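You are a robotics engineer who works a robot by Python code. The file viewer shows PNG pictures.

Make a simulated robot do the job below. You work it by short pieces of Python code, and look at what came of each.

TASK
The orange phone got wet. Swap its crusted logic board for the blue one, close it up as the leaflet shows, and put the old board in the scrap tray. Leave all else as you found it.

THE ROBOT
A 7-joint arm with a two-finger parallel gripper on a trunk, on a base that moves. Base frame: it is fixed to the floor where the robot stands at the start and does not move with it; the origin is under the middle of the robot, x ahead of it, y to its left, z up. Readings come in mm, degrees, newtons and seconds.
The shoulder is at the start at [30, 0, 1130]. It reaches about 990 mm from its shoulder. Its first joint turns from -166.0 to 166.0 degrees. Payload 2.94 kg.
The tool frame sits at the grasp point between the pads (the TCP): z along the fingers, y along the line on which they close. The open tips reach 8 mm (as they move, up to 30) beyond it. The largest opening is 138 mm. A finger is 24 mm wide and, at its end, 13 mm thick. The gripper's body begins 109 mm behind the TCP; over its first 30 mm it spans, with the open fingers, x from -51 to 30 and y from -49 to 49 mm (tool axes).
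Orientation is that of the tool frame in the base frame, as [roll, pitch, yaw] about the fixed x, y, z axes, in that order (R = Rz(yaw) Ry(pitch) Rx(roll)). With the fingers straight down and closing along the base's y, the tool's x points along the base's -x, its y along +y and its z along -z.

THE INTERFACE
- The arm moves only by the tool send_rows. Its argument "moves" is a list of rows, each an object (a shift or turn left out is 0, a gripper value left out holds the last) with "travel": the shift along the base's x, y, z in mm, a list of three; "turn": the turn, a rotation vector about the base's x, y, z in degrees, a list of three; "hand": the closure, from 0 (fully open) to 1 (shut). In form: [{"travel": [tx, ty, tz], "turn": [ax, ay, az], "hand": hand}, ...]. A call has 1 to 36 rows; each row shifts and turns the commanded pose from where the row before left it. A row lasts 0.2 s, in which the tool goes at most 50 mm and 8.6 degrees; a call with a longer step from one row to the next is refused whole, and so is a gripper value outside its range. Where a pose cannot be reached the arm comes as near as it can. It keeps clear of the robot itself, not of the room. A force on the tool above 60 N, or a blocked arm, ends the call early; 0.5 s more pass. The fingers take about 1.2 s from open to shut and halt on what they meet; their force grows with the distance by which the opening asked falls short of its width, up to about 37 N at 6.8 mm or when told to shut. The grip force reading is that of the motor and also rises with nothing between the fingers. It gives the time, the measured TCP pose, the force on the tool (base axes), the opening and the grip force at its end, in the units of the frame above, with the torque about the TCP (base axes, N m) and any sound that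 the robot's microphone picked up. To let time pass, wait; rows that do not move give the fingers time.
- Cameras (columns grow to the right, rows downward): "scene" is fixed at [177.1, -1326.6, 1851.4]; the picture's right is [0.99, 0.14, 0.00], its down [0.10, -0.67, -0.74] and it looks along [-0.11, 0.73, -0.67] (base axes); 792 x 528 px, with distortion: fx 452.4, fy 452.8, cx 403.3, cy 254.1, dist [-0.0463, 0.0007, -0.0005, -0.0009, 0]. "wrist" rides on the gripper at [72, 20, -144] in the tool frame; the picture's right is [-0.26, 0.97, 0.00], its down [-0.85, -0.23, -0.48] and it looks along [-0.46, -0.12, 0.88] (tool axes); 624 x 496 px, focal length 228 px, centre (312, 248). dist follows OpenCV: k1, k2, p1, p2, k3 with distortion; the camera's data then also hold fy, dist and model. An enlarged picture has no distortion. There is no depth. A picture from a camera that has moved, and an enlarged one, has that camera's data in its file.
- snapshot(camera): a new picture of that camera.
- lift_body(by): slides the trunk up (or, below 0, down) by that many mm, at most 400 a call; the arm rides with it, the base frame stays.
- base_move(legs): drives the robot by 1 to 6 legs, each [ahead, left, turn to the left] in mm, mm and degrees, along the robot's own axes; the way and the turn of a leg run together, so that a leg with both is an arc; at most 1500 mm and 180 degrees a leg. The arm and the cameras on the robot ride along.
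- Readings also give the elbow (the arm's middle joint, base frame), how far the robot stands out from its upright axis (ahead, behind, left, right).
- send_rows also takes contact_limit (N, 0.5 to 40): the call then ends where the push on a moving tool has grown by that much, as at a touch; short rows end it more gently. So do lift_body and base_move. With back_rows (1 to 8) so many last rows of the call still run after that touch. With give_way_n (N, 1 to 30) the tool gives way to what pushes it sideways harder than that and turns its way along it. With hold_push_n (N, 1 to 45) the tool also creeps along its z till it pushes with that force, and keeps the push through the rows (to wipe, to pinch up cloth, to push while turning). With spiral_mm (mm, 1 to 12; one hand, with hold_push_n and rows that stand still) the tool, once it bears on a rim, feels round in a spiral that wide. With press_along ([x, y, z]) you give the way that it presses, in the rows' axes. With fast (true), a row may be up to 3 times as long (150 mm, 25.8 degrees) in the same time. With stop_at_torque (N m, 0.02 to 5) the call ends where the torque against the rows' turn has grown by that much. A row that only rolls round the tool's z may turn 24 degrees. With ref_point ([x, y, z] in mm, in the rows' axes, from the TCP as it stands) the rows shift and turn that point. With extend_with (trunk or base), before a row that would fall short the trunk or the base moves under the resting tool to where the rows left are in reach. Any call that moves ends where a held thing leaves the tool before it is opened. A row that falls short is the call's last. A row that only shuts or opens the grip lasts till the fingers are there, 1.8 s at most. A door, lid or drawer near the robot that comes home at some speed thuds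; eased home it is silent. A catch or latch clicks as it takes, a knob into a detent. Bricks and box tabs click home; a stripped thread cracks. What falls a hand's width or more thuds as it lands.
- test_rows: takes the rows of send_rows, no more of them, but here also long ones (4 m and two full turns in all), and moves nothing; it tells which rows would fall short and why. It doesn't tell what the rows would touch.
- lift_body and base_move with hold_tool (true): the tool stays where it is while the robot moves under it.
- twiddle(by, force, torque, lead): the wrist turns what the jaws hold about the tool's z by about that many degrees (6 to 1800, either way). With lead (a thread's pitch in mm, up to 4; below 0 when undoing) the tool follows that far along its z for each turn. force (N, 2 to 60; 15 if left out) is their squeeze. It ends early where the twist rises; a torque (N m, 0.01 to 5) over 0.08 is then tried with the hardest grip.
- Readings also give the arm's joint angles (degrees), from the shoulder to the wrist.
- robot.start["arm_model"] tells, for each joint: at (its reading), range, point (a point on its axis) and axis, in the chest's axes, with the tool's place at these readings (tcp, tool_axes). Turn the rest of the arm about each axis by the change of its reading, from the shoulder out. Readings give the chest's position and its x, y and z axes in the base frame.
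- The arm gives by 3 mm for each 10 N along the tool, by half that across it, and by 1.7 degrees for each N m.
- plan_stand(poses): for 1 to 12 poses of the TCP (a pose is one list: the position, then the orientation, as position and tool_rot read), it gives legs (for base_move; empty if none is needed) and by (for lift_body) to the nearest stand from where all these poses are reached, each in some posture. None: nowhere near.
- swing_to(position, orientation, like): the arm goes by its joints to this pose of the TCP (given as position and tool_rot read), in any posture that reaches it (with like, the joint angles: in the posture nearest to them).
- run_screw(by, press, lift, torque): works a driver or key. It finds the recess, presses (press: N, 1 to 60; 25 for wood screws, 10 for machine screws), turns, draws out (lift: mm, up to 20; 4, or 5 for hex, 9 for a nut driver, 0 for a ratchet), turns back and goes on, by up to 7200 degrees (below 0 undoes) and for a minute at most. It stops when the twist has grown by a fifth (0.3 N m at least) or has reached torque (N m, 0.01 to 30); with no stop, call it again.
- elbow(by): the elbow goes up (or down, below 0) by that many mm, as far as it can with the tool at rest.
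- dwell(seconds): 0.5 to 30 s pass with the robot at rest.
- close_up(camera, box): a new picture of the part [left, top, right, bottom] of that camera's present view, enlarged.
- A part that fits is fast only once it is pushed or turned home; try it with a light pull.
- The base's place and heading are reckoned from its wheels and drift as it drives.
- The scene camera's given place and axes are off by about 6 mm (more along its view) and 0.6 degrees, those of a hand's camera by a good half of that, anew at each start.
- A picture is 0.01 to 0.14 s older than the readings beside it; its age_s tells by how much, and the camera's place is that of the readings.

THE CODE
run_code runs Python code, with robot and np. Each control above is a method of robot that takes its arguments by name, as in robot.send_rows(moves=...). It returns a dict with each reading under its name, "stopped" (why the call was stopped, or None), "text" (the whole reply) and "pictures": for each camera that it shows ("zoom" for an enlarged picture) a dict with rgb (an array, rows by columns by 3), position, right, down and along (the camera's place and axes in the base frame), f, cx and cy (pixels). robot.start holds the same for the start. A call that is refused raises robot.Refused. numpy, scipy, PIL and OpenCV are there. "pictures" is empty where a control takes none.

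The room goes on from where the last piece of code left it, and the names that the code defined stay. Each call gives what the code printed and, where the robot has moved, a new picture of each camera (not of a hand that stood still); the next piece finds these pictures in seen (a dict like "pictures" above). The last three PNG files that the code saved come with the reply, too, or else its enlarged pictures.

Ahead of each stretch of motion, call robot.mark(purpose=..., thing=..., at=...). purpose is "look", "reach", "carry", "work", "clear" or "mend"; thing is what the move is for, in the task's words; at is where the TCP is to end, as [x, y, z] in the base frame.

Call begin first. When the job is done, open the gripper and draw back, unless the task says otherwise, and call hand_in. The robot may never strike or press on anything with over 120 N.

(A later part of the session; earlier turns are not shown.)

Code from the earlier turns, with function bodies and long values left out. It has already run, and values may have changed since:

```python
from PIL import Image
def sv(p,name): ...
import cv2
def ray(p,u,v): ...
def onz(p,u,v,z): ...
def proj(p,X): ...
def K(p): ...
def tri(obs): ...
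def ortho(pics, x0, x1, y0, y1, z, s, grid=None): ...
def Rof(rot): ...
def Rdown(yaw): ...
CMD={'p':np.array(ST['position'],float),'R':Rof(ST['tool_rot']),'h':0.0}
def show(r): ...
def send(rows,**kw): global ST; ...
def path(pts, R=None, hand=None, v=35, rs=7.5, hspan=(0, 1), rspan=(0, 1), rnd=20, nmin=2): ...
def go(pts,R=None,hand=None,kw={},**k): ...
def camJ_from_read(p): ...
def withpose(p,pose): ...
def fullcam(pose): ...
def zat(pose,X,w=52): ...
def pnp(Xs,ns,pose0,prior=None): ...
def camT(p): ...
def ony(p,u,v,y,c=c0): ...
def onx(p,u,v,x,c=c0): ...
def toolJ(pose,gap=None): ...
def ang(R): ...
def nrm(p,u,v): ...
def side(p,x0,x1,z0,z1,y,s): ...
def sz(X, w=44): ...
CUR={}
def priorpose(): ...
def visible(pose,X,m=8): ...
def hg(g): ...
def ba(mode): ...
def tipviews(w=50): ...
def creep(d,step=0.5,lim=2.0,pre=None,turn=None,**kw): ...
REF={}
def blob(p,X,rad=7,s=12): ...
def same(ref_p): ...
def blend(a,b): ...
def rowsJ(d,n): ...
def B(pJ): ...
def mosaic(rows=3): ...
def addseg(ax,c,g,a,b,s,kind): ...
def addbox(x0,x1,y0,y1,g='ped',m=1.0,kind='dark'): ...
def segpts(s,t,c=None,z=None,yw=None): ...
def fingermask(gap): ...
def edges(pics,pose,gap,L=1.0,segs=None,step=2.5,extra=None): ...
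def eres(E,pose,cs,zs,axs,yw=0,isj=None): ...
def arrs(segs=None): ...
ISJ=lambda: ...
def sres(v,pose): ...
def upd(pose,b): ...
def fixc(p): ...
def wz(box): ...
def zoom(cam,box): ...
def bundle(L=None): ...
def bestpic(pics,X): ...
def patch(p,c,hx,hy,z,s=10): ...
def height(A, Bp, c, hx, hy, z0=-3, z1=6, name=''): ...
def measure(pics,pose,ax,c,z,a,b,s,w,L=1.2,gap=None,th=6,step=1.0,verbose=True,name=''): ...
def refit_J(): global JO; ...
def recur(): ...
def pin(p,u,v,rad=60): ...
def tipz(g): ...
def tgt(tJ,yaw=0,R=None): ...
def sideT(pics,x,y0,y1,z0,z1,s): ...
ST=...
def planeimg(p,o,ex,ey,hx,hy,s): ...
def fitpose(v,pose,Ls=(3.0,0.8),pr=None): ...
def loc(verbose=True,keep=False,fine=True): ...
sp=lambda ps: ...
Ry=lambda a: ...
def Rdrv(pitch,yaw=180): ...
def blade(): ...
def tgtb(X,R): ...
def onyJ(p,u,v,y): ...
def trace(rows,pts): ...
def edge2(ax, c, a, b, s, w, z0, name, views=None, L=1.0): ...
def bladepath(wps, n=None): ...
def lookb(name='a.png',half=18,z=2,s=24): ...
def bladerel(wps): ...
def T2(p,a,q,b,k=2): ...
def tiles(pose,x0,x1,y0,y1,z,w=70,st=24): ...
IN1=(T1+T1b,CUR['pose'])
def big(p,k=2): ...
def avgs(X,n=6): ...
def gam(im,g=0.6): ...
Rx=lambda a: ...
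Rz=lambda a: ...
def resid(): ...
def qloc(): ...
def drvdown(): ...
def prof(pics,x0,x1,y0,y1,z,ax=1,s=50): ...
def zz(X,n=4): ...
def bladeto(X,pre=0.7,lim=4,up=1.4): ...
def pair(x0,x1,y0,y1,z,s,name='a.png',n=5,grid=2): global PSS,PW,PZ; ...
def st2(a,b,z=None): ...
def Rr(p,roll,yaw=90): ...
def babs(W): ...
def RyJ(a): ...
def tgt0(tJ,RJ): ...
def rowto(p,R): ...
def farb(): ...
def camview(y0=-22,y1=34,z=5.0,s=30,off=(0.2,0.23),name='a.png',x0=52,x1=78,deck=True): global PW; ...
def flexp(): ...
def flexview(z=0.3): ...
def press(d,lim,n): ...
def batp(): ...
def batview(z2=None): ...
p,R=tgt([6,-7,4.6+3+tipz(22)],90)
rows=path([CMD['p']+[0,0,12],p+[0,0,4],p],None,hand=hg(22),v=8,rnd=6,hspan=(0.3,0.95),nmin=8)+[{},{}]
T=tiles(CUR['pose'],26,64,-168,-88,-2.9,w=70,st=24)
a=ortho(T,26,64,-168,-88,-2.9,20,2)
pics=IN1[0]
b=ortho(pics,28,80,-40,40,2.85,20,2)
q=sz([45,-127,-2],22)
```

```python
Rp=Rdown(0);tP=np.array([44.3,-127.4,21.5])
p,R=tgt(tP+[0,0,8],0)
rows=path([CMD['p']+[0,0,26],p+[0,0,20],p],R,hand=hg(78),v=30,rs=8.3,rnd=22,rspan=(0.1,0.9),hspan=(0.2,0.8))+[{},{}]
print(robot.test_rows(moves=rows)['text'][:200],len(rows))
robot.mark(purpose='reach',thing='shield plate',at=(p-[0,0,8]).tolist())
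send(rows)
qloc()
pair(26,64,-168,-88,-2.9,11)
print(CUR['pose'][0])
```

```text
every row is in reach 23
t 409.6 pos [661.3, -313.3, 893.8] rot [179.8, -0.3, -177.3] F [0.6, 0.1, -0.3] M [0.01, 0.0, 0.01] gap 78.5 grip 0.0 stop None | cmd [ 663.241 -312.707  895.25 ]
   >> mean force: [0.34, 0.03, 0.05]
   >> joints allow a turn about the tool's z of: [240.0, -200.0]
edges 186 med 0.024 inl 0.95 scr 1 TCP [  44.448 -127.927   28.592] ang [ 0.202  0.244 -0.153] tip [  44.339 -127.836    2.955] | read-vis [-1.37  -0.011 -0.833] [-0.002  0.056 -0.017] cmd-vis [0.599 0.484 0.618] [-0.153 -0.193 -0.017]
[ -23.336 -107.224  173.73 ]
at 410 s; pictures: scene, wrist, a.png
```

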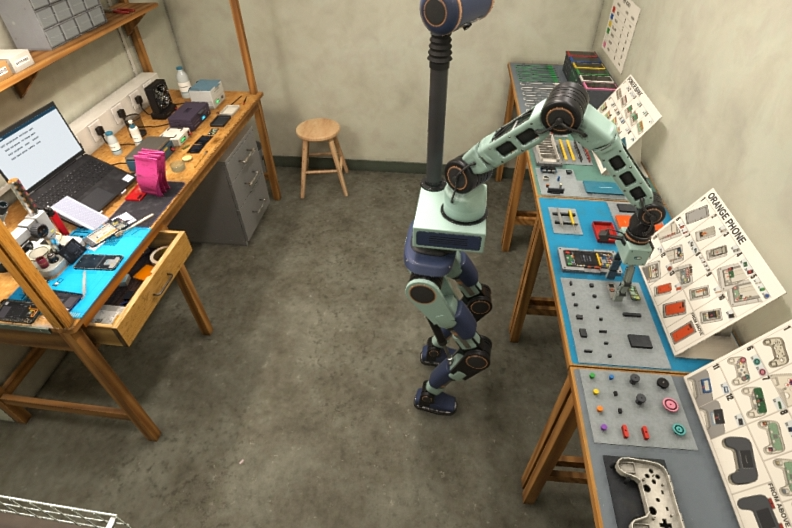

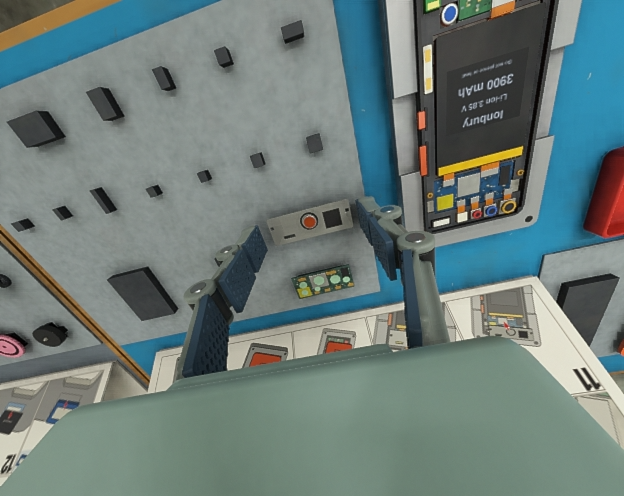

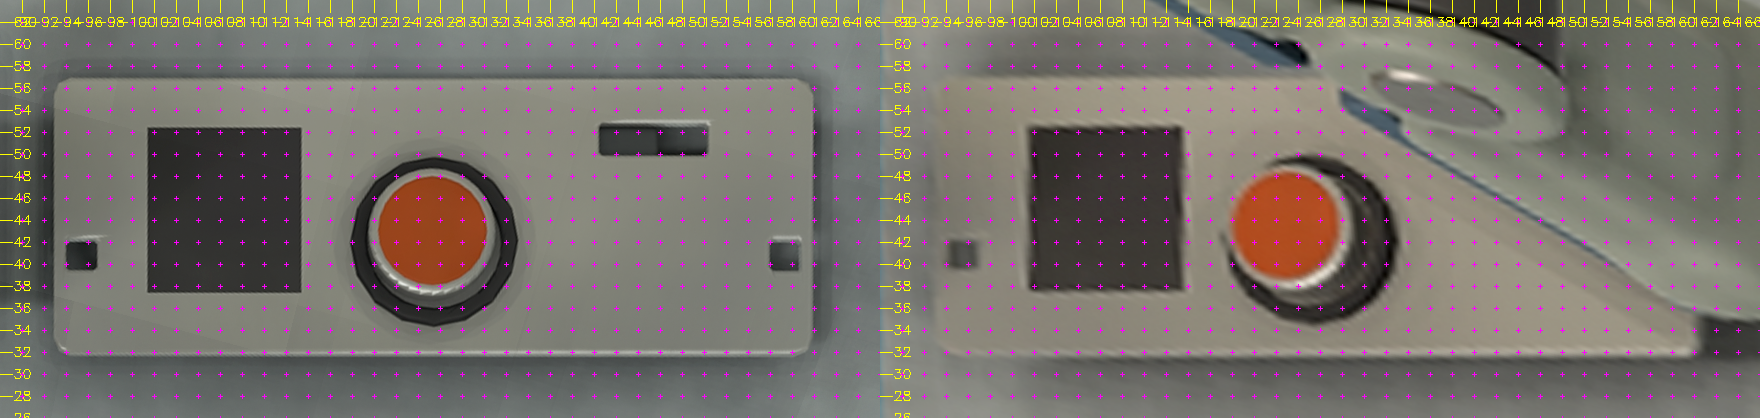

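```python
d=np.array([44.3,-127.5,21.6])-CUR['t']
send(rowsJ(d,4)+[{},{}],contact_limit=4)
qloc();ov=-2.9-(CUR['t'][2]-tipz(69));print('overlap',ov)
Image.fromarray(tipviews(60)).save('a.png')
```

```text
t 411.0 pos [662.2, -312.1, 887.6] rot [179.8, -0.3, -177.3] F [0.1, 0.2, -0.9] M [-0.01, -0.02, 0.01] gap 78.5 grip 0.0 stop None | cmd [ 663.072 -312.287  888.258]
   >> mean force: [0.03, -0.02, -0.19]
   >> joints allow a turn about the tool's z of: [240.0, -200.0]
edges 174 med 0.024 inl 0.94 scr 1 TCP [  44.468 -127.023   22.13 ] ang [ 0.209  0.235 -0.137] tip [  44.363 -126.929   -3.507] | read-vis [-0.43   0.238 -0.57 ] [-0.009  0.065 -0.033] cmd-vis [0.432 0.007 0.088] [-0.16  -0.185 -0.033]
overlap 1.8670998684028945
at 411 s; pictures: scene, wrist, a.png
```

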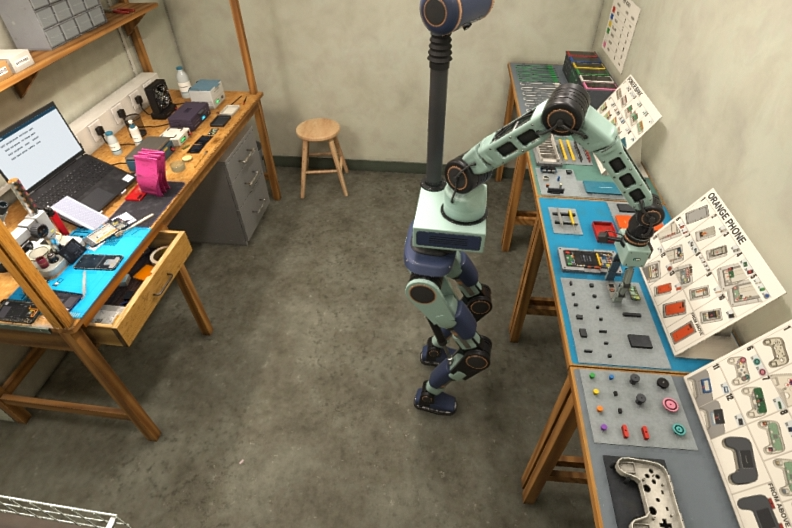

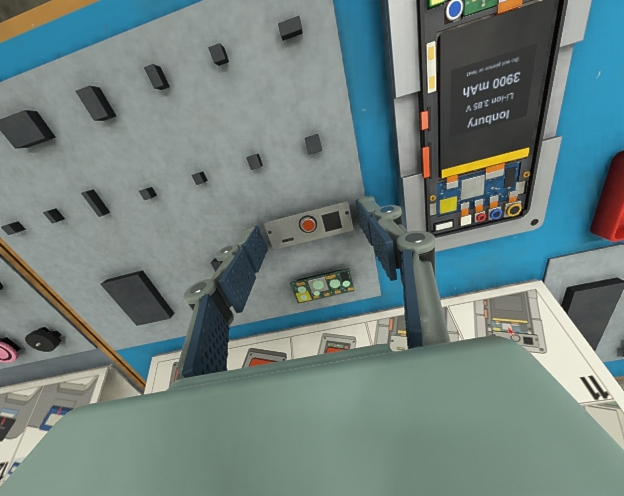

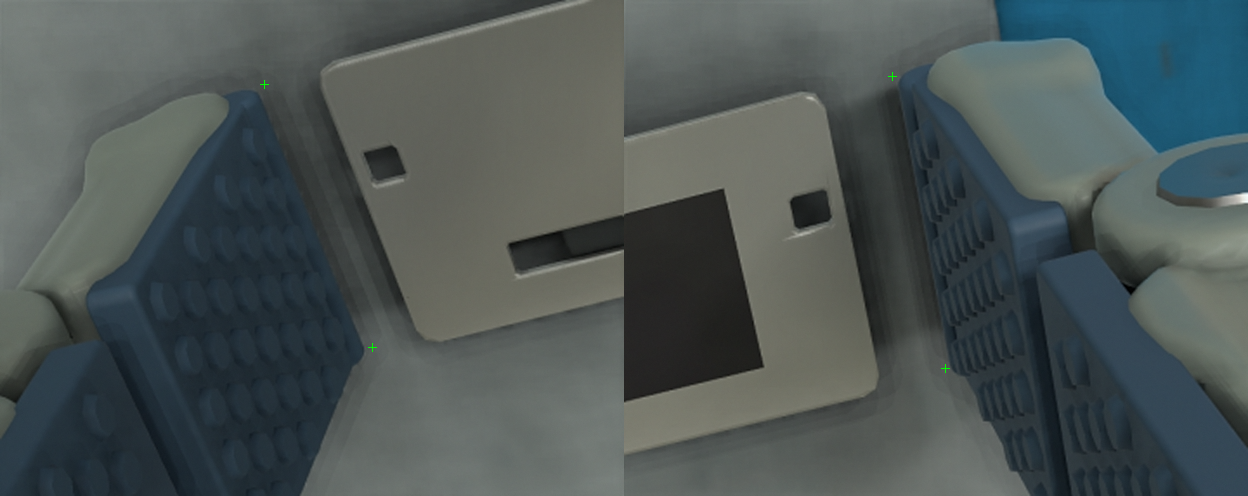

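```python
send(rowsJ([0,-0.4,-0.65],1)+[{}])
qloc();ov=-2.9-(CUR['t'][2]-tipz(69));print('overlap',ov)
if ov>2.1:
    send([dict(hand=hg(g)) for g in (75,72,69,65.8)]+[{},{}])
    qloc();print(-2.9-(CUR['t'][2]-tipz(69)))
T=tiles(CUR['pose'],26,64,-168,-88,-2.9,w=56,st=24)
a=ortho(T,26,64,-168,-88,-2.9,20,2);Image.fromarray(gam(a,0.9)).save('a.png')
```

```text
t 411.5 pos [663.2, -312.6, 886.4] rot [179.8, -0.3, -177.3] F [0.6, -0.6, -0.6] M [-0.02, -0.01, -0.01] gap 78.5 grip 0.0 stop None | cmd [ 663.092 -312.687  887.608]
   >> joints allow a turn about the tool's z of: [240.0, -200.0]
edges 172 med 0.025 inl 0.94 scr 1 TCP [  44.607 -128.137   21.085] ang [ 0.221  0.235 -0.14 ] tip [  44.502 -128.038   -4.552] | read-vis [ 0.404  0.802 -0.725] [-0.021  0.065 -0.03 ] cmd-vis [0.292 0.721 0.483] [-0.172 -0.185 -0.03 ]
overlap 2.9116851677231836
t 412.9 pos [663.1, -312.5, 886.5] rot [179.8, -0.2, -177.3] F [-1.4, 0.2, 0.7] M [-0.01, -0.01, -0.04] gap 68.9 grip 12.8 stop None | cmd [ 663.092 -312.687  887.608]
   >> mean force: [-0.26, 0.19, 0.17]
   >> joints allow a turn about the tool's z of: [240.0, -200.0]
edges 175 med 0.024 inl 0.94 scr 1 TCP [  44.595 -128.061   21.149] ang [ 0.217  0.228 -0.142] tip [  44.488 -127.959   -5.758] | read-vis [ 0.321  0.831 -0.69 ] [-0.017 -0.028 -0.029] cmd-vis [0.304 0.645 0.418] [-0.168 -0.177 -0.028]
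2.8473997970991918
at 413 s; pictures: scene, wrist, a.png
```

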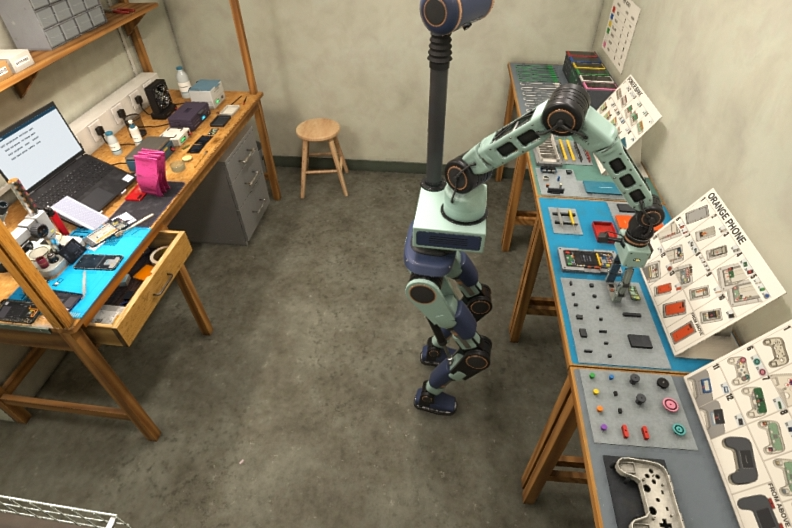

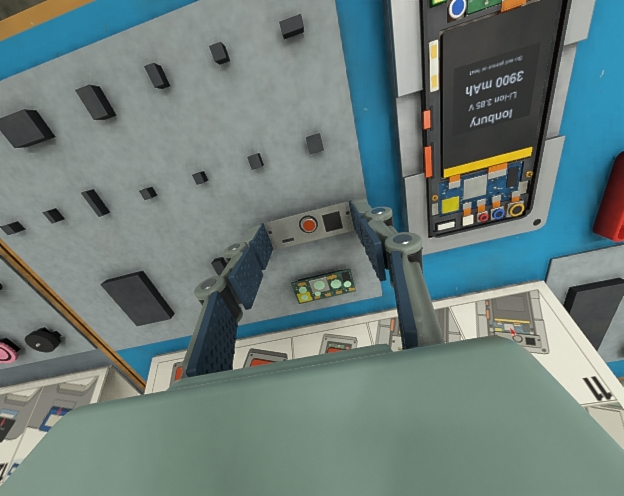

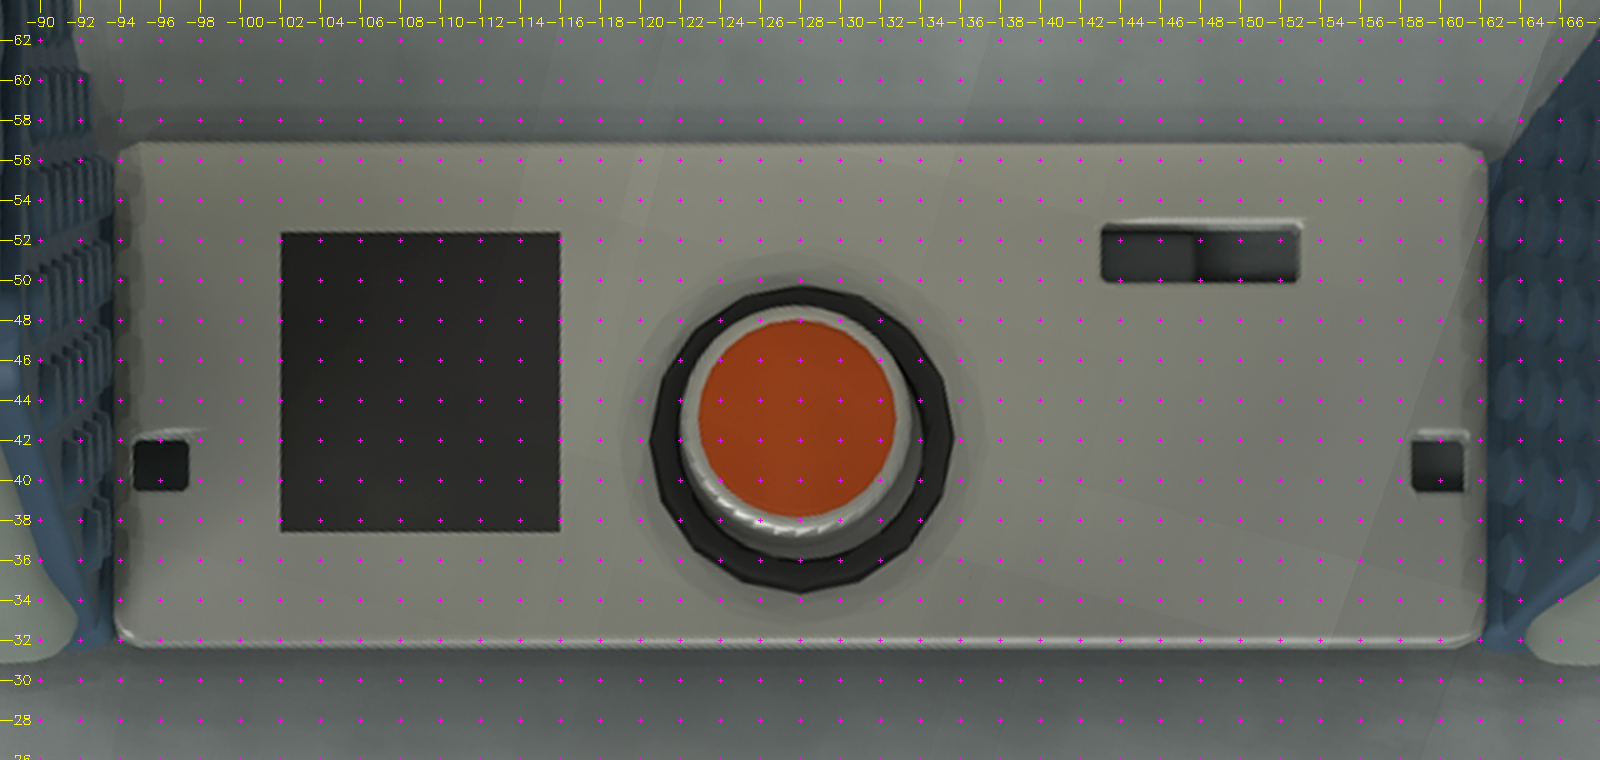

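```python
PH=[CUR['R'].T@(np.array(x)-CUR['t']) for x in ([40.85,-96.05,-2.9],[40.8,-159.9,-2.9])]
def holes(): return [CUR['t']+CUR['R']@x for x in PH]
T=tiles(CUR['pose'],28,80,-40,40,2,w=60,st=22)
a=ortho(T,28,80,-40,40,2.83,20,2);Image.fromarray(gam(a,0.8)).save('a.png');print(CUR['pose'][0])
pair(38,52,-40,40,2.83,11,name='b.png')
```

```text
[ -23.234 -107.409  166.274]
at 413 s; pictures: a.png, b.png
```

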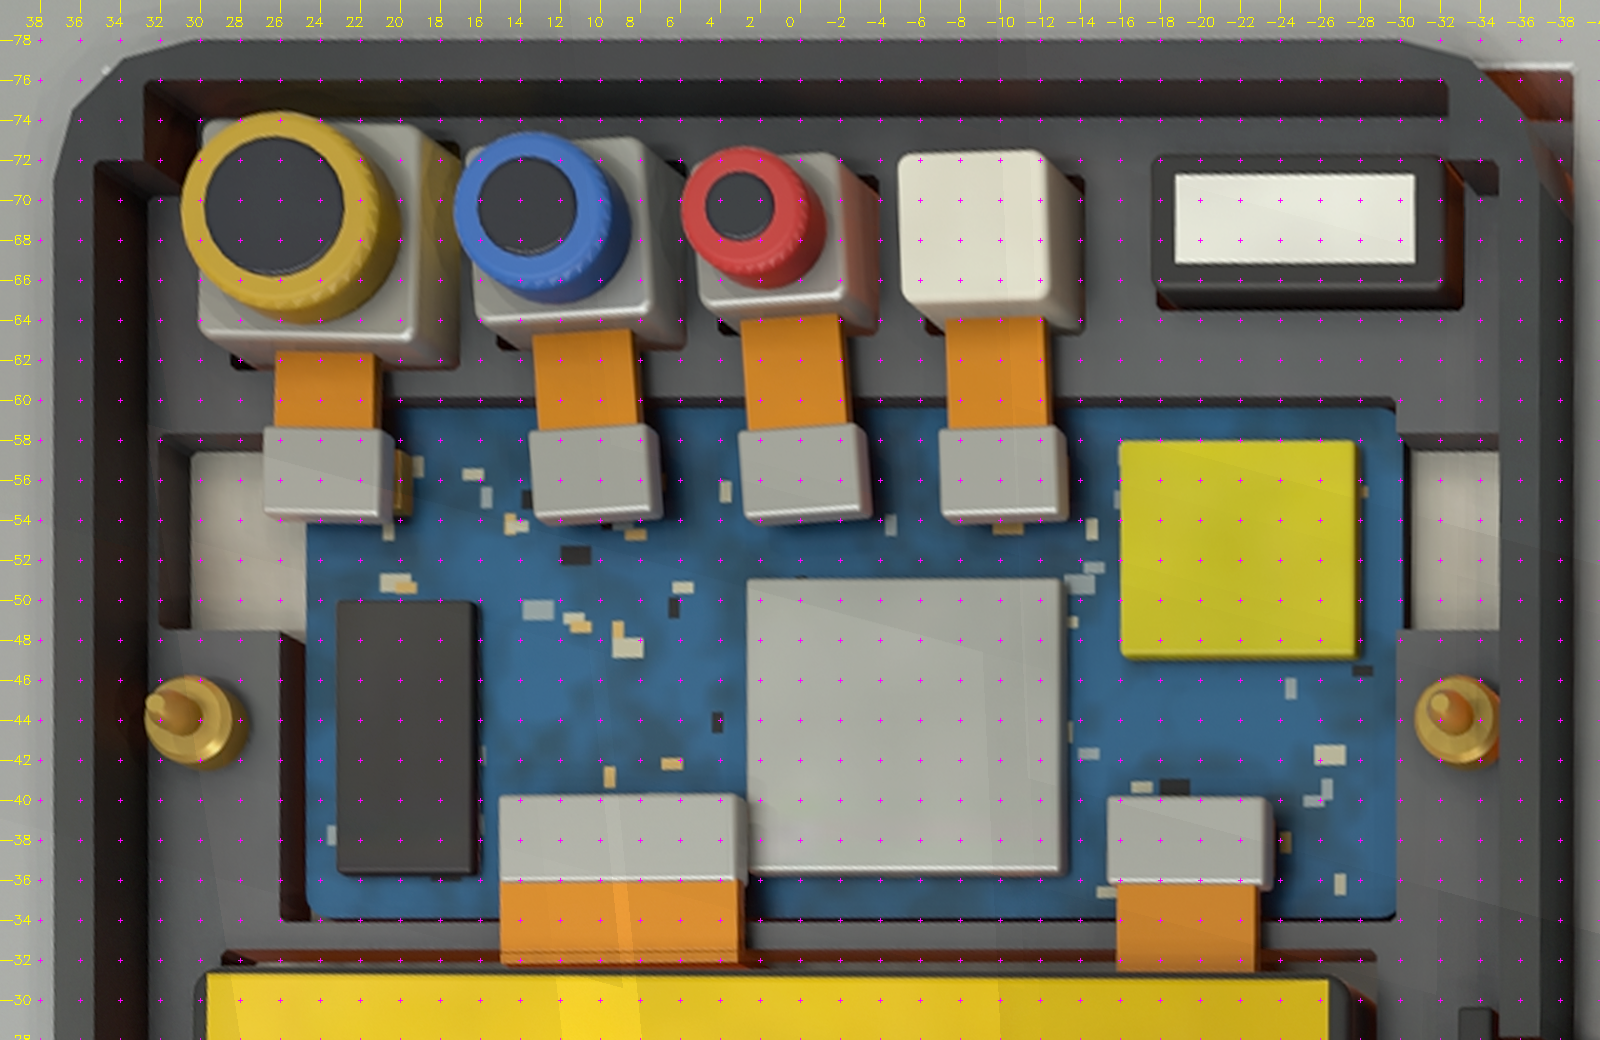

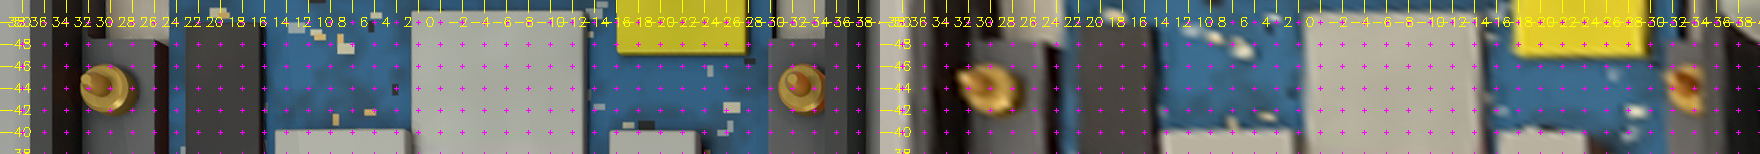

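```python
PM=(PH[0]+PH[1])/2;v=Rdown(0)@(PH[0]-PH[1]);ya=-np.degrees(np.arctan2(-v[0],v[1]));print(ya)
Rp=Rdown(ya);p,R=tgt(np.array([44.85,0,10.5])-Rp@PM,R=Rp)
rows=path([CMD['p']+[0,0,26],p+[0,0,13],p],R,v=22,rnd=16)+[{},{}]
robot.mark(purpose='carry',thing='shield plate',at=(p-[0,0,4]).tolist())
send(rows)
qloc();print(holes())
def plateview(z=None):
    T=tiles(CUR['pose'],24,80,-40,40,4,w=56,st=22)
    a=ortho(T,24,80,-40,40,3.3,16,2);b=ortho(T,30,66,-40,40,z or holes()[0][2],16,2);Image.fromarray(gam(np.vstack([a,b]),0.8)).save('a.png');print(CUR['pose'][0])
plateview()
```

```text
-0.09629222910492356
t 415.6 pos [660.0, -186.2, 899.2] rot [179.8, -0.2, -177.3] F [-0.4, -0.9, -0.7] M [-0.01, -0.01, -0.02] gap 68.9 grip 12.9 stop None | cmd [ 660.605 -184.581  901.023]
   >> mean force: [-0.23, -0.23, -0.05]
   >> joints allow a turn about the tool's z of: [230.0, -210.0]
edges 189 med 0.020 inl 0.98 scr 2 TCP [48.615 -0.112 34.345] ang [ 0.215  0.265 -0.16 ] tip [48.491 -0.011  7.438] | read-vis [-0.471 -0.821 -1.186] [-0.015 -0.065 -0.01 ] cmd-vis [0.213 0.765 0.637] [-0.165 -0.214 -0.106]
[array([44.865, 31.899, 10.297]), array([ 44.794, -31.951,  10.3  ])]
[-19.113  20.567 179.513]
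at 416 s; pictures: scene, wrist, a.png
```

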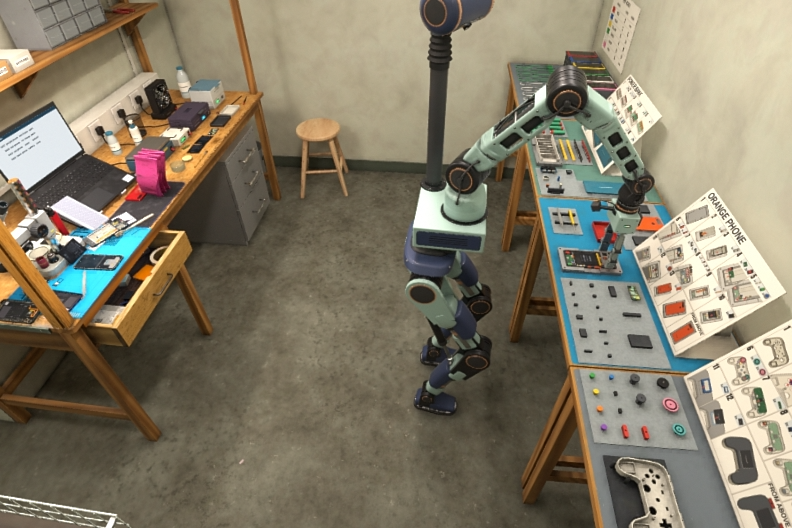

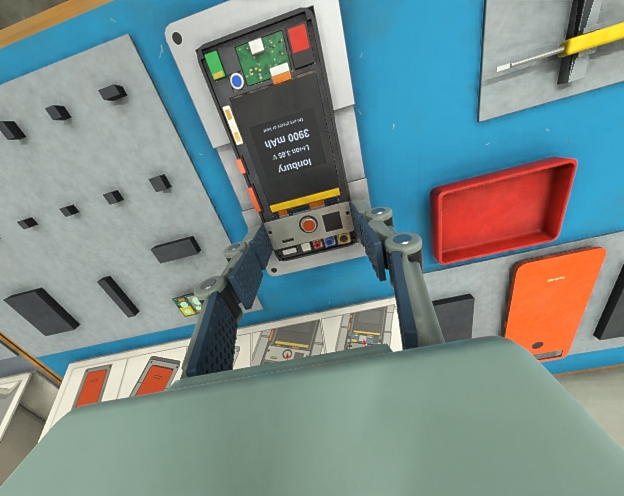

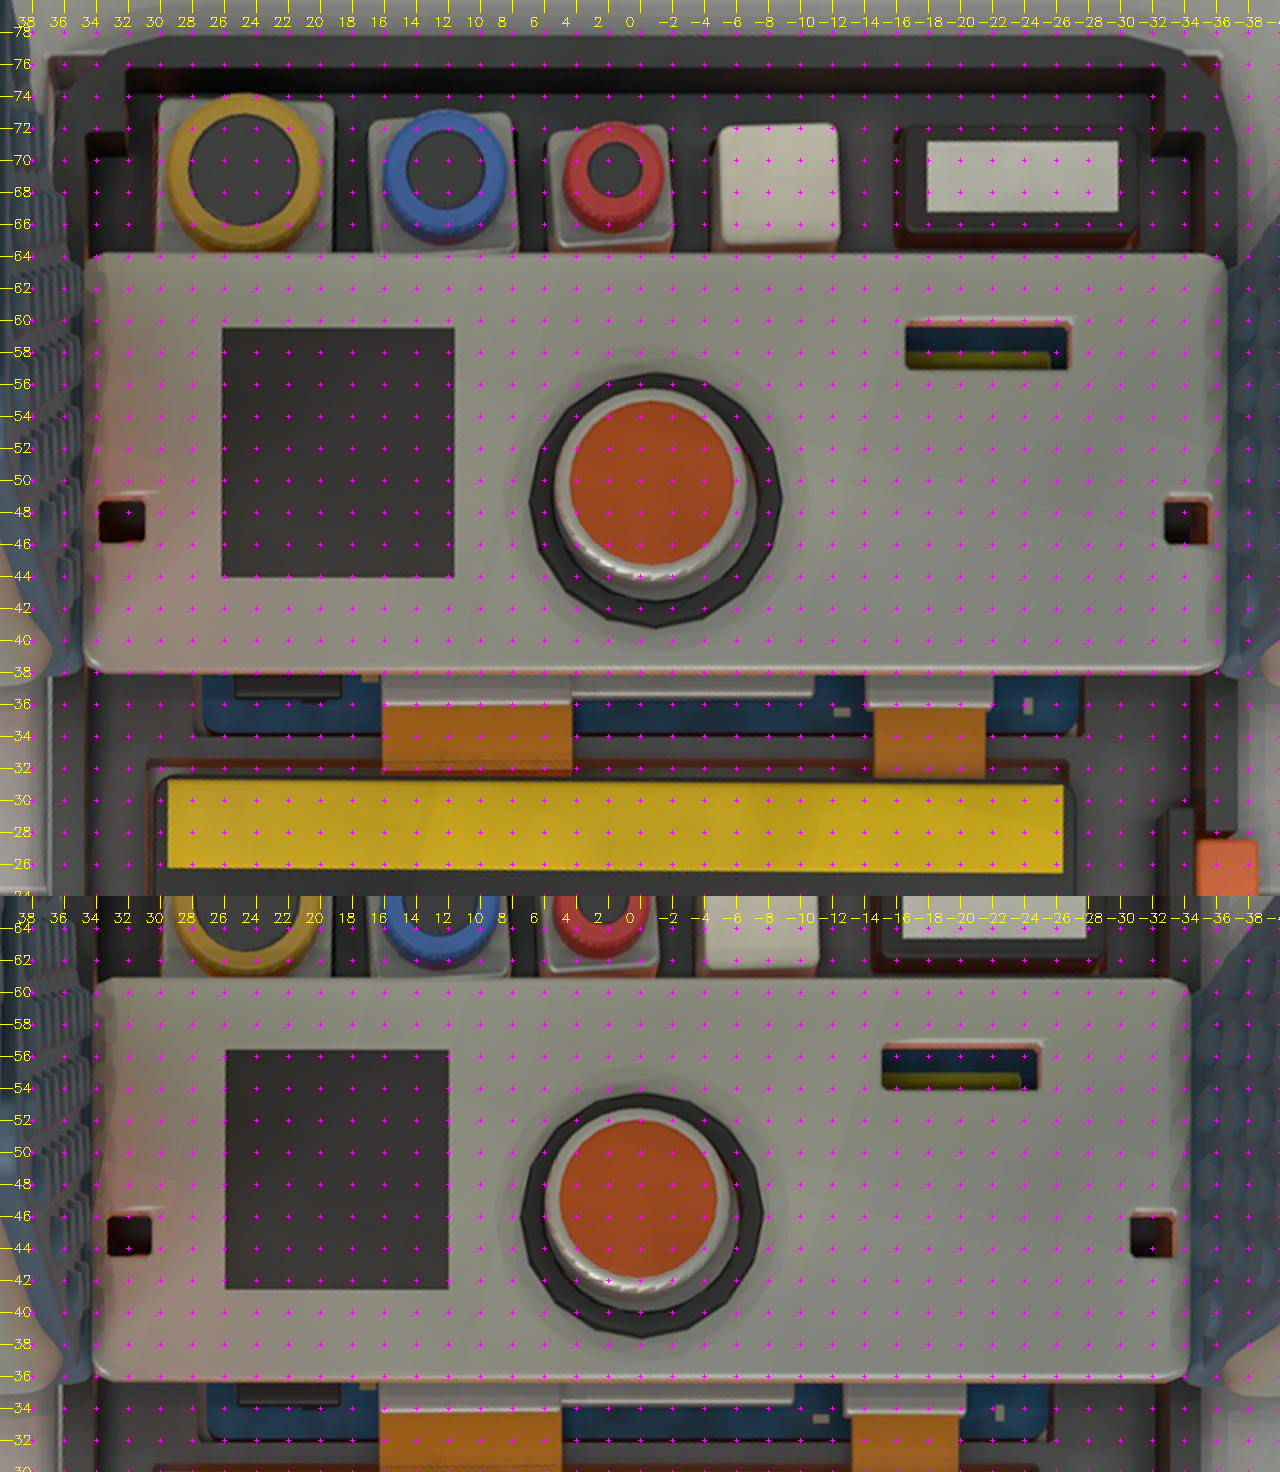

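```python
send(rowsJ([0,-0.15,-3.7],5)+[{},{}],contact_limit=3)
qloc();print(holes())
plateview()
```

```text
t 417.2 pos [660.5, -185.5, 897.1] rot [179.8, -0.2, -177.3] F [0.0, -0.1, 0.5] M [0.03, 0.0, -0.02] gap 68.9 grip 12.4 stop None | cmd [ 660.612 -184.731  897.323]
   >> mean force: [0.03, -0.08, -0.06]
   >> joints allow a turn about the tool's z of: [230.0, -220.0]
edges 180 med 0.021 inl 0.98 scr 2 TCP [48.142 -0.294 31.043] ang [ 0.224  0.287 -0.16 ] tip [48.007 -0.188  4.136] | read-vis [0.537 0.035 0.016] [-0.024 -0.087 -0.01 ] cmd-vis [0.687 0.797 0.239] [-0.175 -0.236 -0.106]
[array([44.382, 31.721,  7.002]), array([ 44.312, -32.129,   6.994])]
[-19.53   20.362 176.24 ]
at 417 s; pictures: scene, wrist, a.png
```

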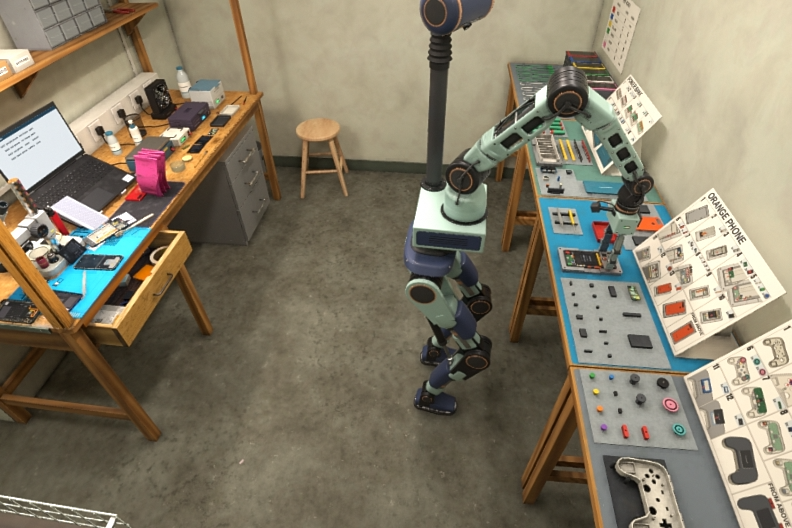

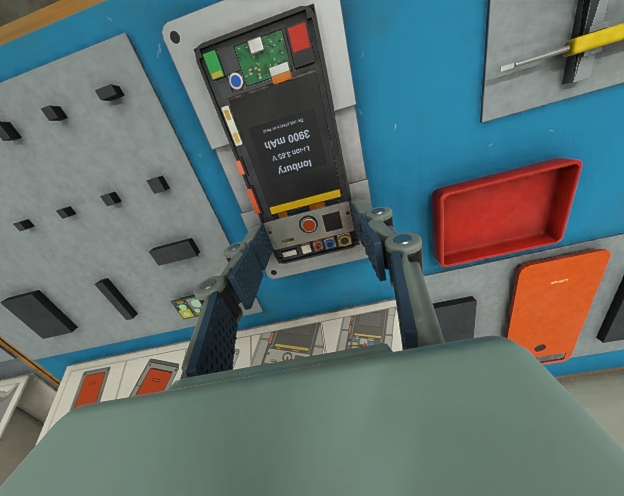

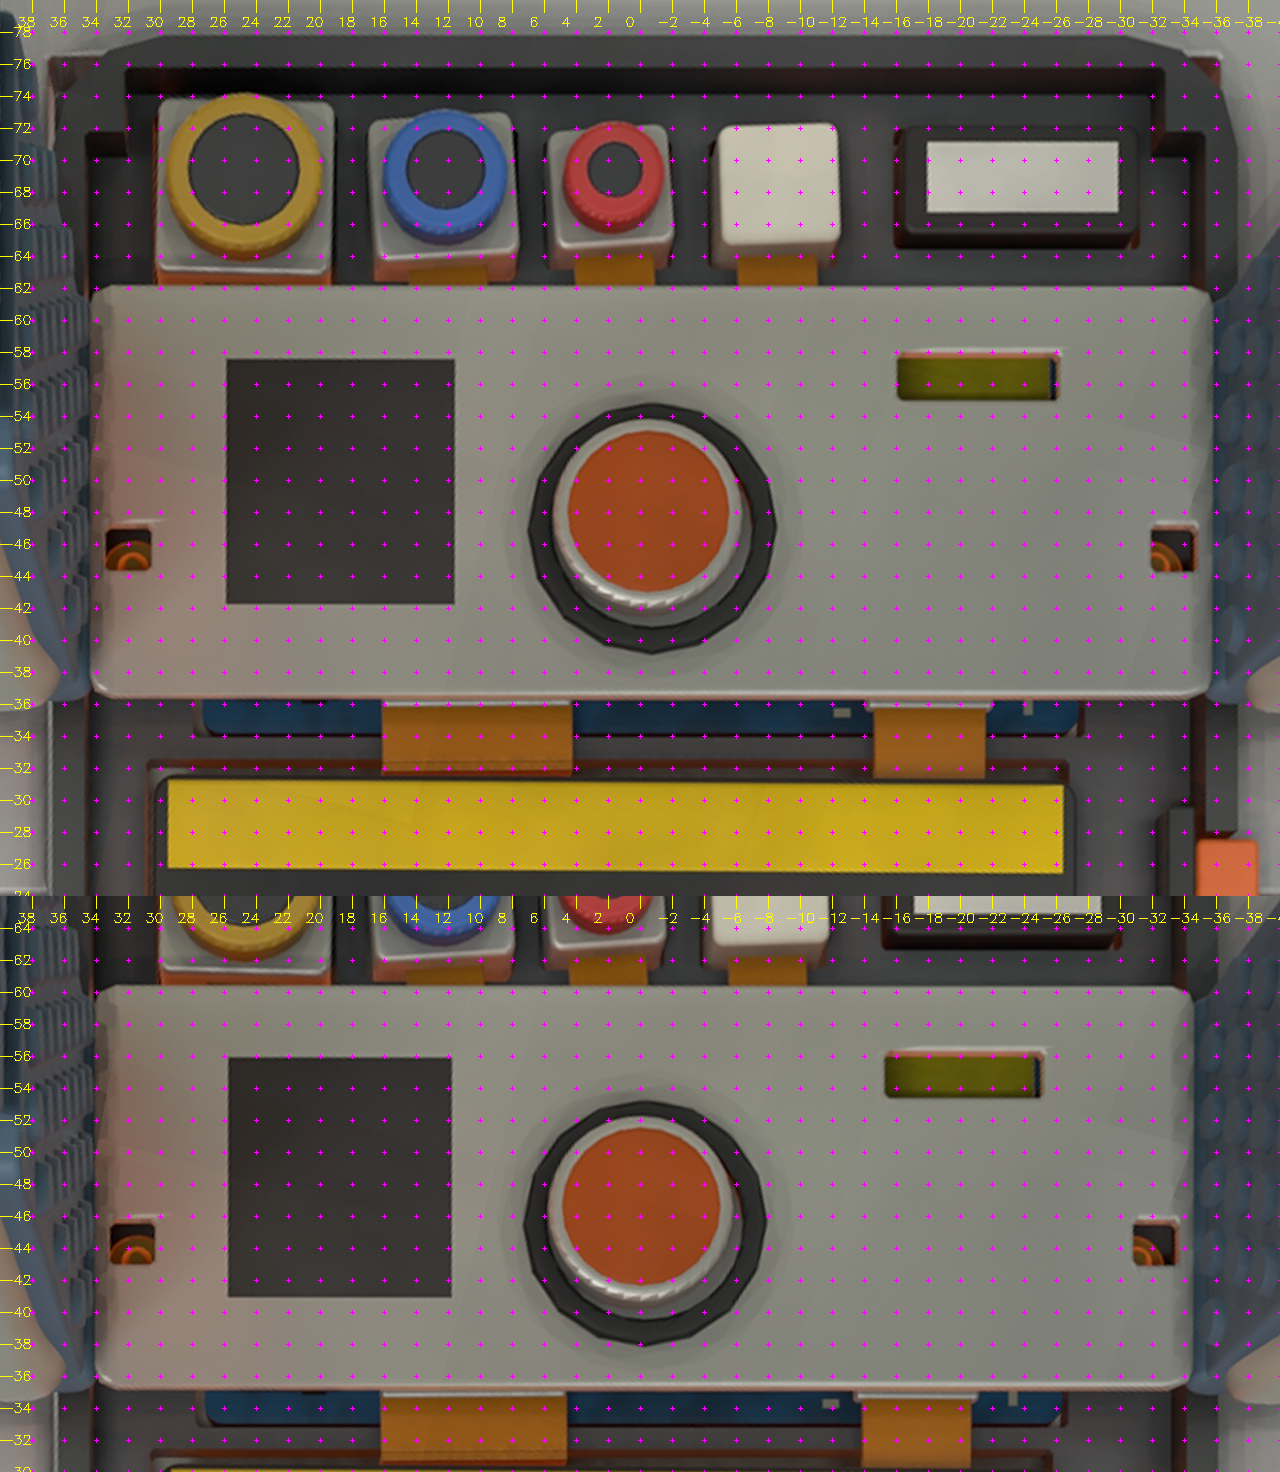

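```python
print(CMD, {k:ST[k] for k in ST if k not in ('pictures','text')})
print(REF.keys())
print({k:(v if k not in('pics',) else '...') for k,v in REF['cover'].items()})
print({k:(v if k not in('pics',) else '...') for k,v in REF['old'].items()})
qloc(); print(holes()); plateview(5)
```

```text
{'p': array([ 660.612, -184.731,  897.323]), 'R': array([[-0.999, -0.045, -0.001],
       [-0.045,  0.999,  0.001],
       [ 0.001,  0.001, -1.   ]]), 'h': 0.5218023255813953} {'stopped': None, 'time_s': 417.2, 'position': [660.5, -185.5, 897.1], 'tool_rot': [179.8, -0.2, -177.3], 'wrist_force': [0.0, -0.1, 0.5], 'mean force': [0.03, -0.08, -0.06], 'moment': [0.03, 0.0, -0.02], 'finger_gap': 68.9, 'gripper_force': 12.4, 'joint angles': [22.6, 33.2, 22.4, 109.7, -18.2, 40.9, 7.8], 'elbow': [410.7, -227.0, 1415.1], "joints allow a turn about the tool's z of": [230.0, -220.0], 'trunk travel left (down, up)': [-350.0, 104.0], 'robot x, y, heading': [171.5, -146.9, -0.1], 'stands out': [543.0, 283.0, 283.0, 283.0], 'chest position': [169.0, -150.9, 1130.6], 'chest axes': [[1.0, 0.0025, 0.0], [-0.0025, 1.0, 0.0], [0.0, 0.0, 1.0]]}
dict_keys(['cover', 'driver', 'plate', 'driver2', 'driver_mat', 'batt', 'flex', 'driver_bay', 'old'])
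{'pose': (array([-96.059,  21.428, 171.409]), array([[ 0.261,  0.85 ,  0.458],
       [ 0.965, -0.229, -0.125],
       [-0.001,  0.475, -0.88 ]])), 't': array([-27.205,   0.312,  26.835]), 'R': array([[-1.   ,  0.001,  0.003],
       [ 0.001,  1.   ,  0.   ],
       [-0.003,  0.   , -1.   ]]), 'pics': '...', 'put': {'cmd': array([796.1,  38. , 885.6]), 'R': array([[-0.999, -0.046,  0.003],
       [-0.046,  0.999,  0.002],
       [-0.003,  0.002, -1.   ]]), 'pos': [796.1, 38.0, 885.6], 't': array([196.513, 217.202,  18.273])}, 'after': {'position': array([ 724.8,   52.9, 1048.4]), 'right': array([0.216, 0.976, 0.006]), 'down': array([ 0.856, -0.193,  0.479]), 'along': array([ 0.469, -0.098, -0.877]), 'f': 460.7, 'cx': 315.5, 'cy': 299.1, 'age_s': 0.017, 'rgb': array([[[163,  51,  41],
        [164,  52,  43],
        [164,  51,  43],
        ...,
        [142, 151, 145],
        [142, 151, 147],
        [141, 150, 147]],

       [[165,  52,  43],
        [165,  51,  43],
        [165,  51,  43],
        ...,
        [141, 151, 146],
        [142, 151, 147],
        [141, 150, 147]],

       [[166,  51,  43],
        [166,  51,  43],
        [168,  53,  46],
        ...,
        [142, 151, 147],
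        [143, 152, 149],
        [143, 152, 148]],

       ...,

       [[ 51,  48,  41],
        [ 51,  47,  41],
        [ 40,  36,  29],
        ...,
        [ 88, 103,  95],
        [ 89, 104,  96],
        [ 88, 103,  94]],

       [[ 51,  48,  41],
        [ 53,  49,  43],
        [ 52,  47,  41],
        ...,
        [ 91, 107,  99],
        [ 92, 107,  99],
        [ 91, 107,  98]],

       [[ 45,  42,  36],
        [ 52,  48,  42],
        [ 56,  52,  46],
        ...,
        [ 94, 110, 101],
        [ 94, 110, 102],
        [ 93, 109, 100]]], shape=(496, 624, 3), dtype=uint8), 'tp': array([797.3,  37.5, 904. ]), 'tR': array([[-0.999, -0.049,  0.007],
       [-0.049,  0.999,  0.006],
       [-0.007,  0.005, -1.   ]]), 'gap': 92.0, 'fx_': True}}
{'t': array([  89.953, -131.497,   24.574]), 'R': array([[ 0.957, -0.006,  0.29 ],
       [-0.004, -1.   , -0.006],
       [ 0.29 ,  0.004, -0.957]]), 'cmd': array([ 708.2, -315.9,  887.7]), 'cR': array([[ 0.958,  0.047,  0.283],
       [ 0.045, -0.999,  0.014],
       [ 0.283, -0.001, -0.959]]), 'pos': [708.7, -315.8, 889.2]}
edges 180 med 0.021 inl 0.98 scr 2 TCP [48.142 -0.294 31.042] ang [ 0.224  0.287 -0.16 ] tip [48.007 -0.188  4.135] | read-vis [0.536 0.035 0.017] [-0.024 -0.087 -0.01 ] cmd-vis [0.687 0.797 0.24 ] [-0.174 -0.236 -0.106]
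[array([44.383, 31.721,  7.001]), array([ 44.312, -32.129,   6.993])]
[-19.53   20.363 176.239]
at 417 s; pictures: a.png
```

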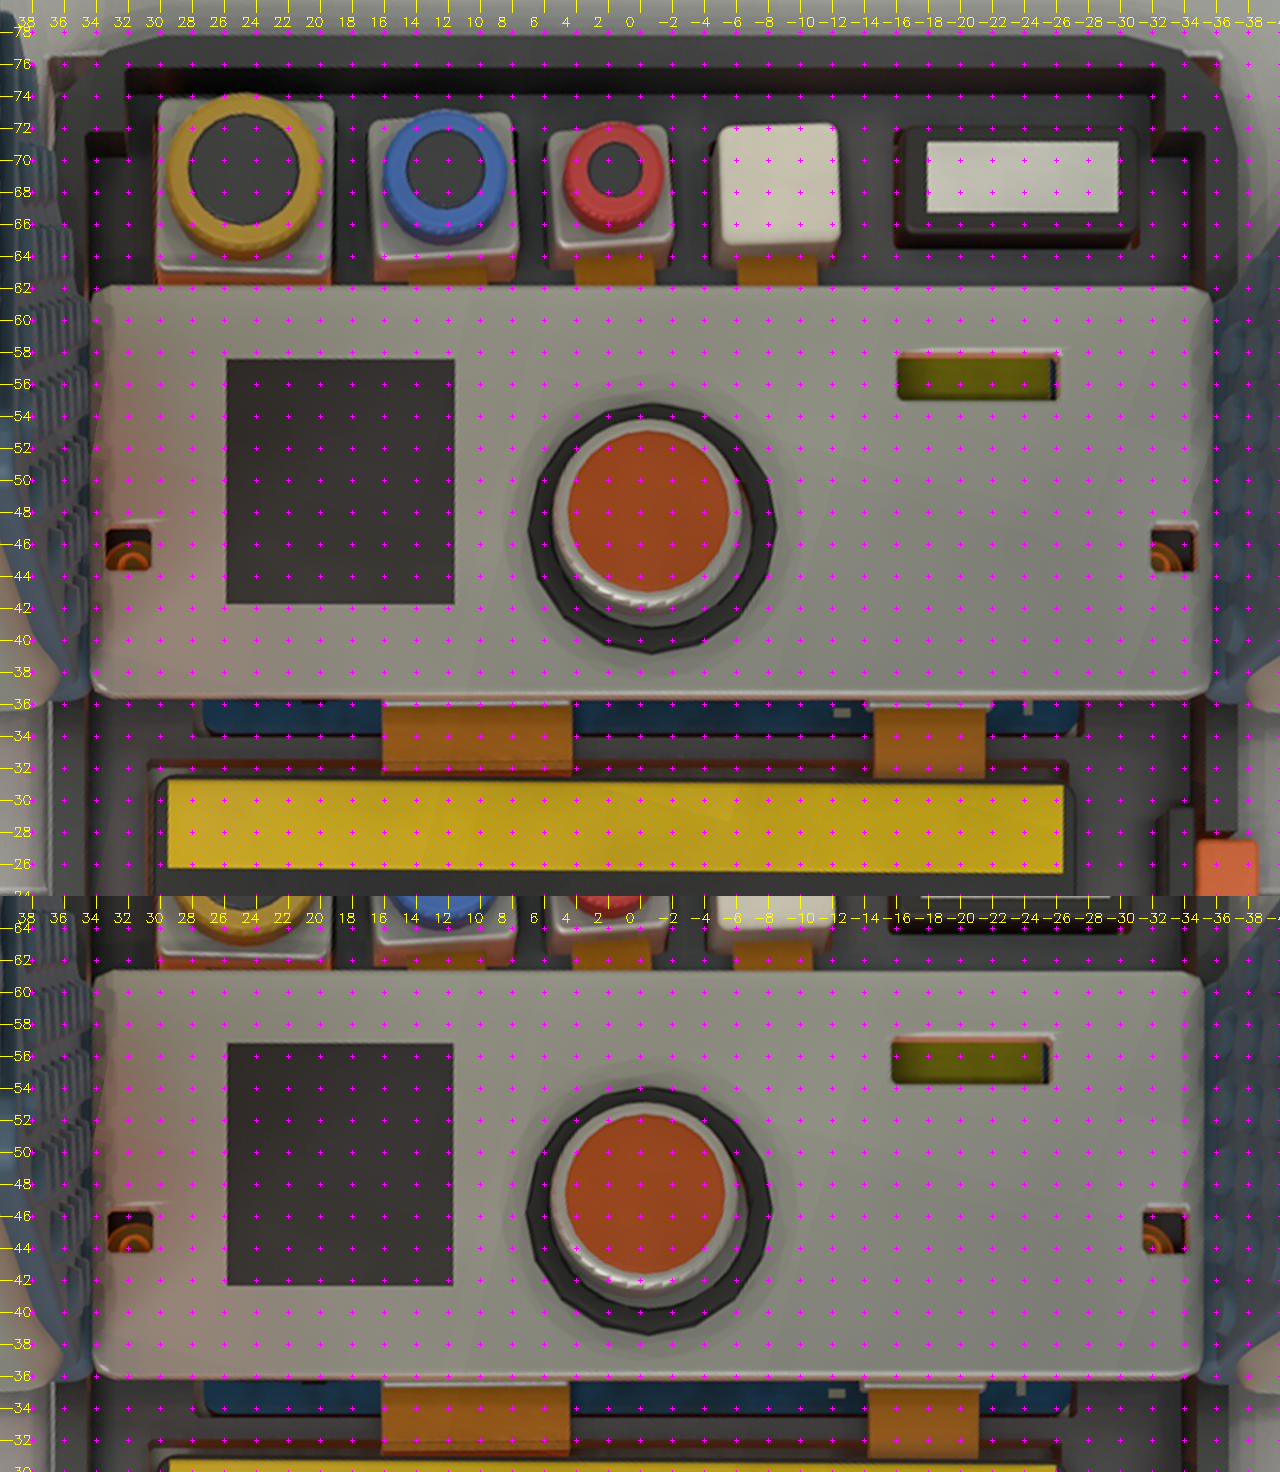

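```python
robot.mark(purpose='carry',thing='shield plate with sensor',at=B([48.7,-0.3,30.6]).tolist())
send(rowsJ([0.55,-0.03,-0.45],2)+[{}])
qloc(); print(holes()); plateview()
```

```text
t 417.9 pos [660.8, -185.7, 896.0] rot [179.8, -0.3, -177.3] F [-0.2, -0.7, -0.2] M [0.0, -0.01, 0.0] gap 68.9 grip 12.9 stop None | cmd [ 661.163 -184.734  896.873]
   >> joints allow a turn about the tool's z of: [230.0, -220.0]
edges 181 med 0.022 inl 0.98 scr 2 TCP [49.094 -0.154 30.995] ang [ 0.221  0.292 -0.151] tip [48.957 -0.05   4.087] | read-vis [-0.127 -0.32  -1.035] [-0.021  0.008 -0.019] cmd-vis [ 0.284  0.627 -0.162] [-0.172 -0.241 -0.115]
[array([45.328, 31.86 ,  6.952]), array([ 45.267, -31.99 ,   6.948])]
[-18.568  20.499 176.197]
at 418 s; pictures: scene, wrist, a.png
```

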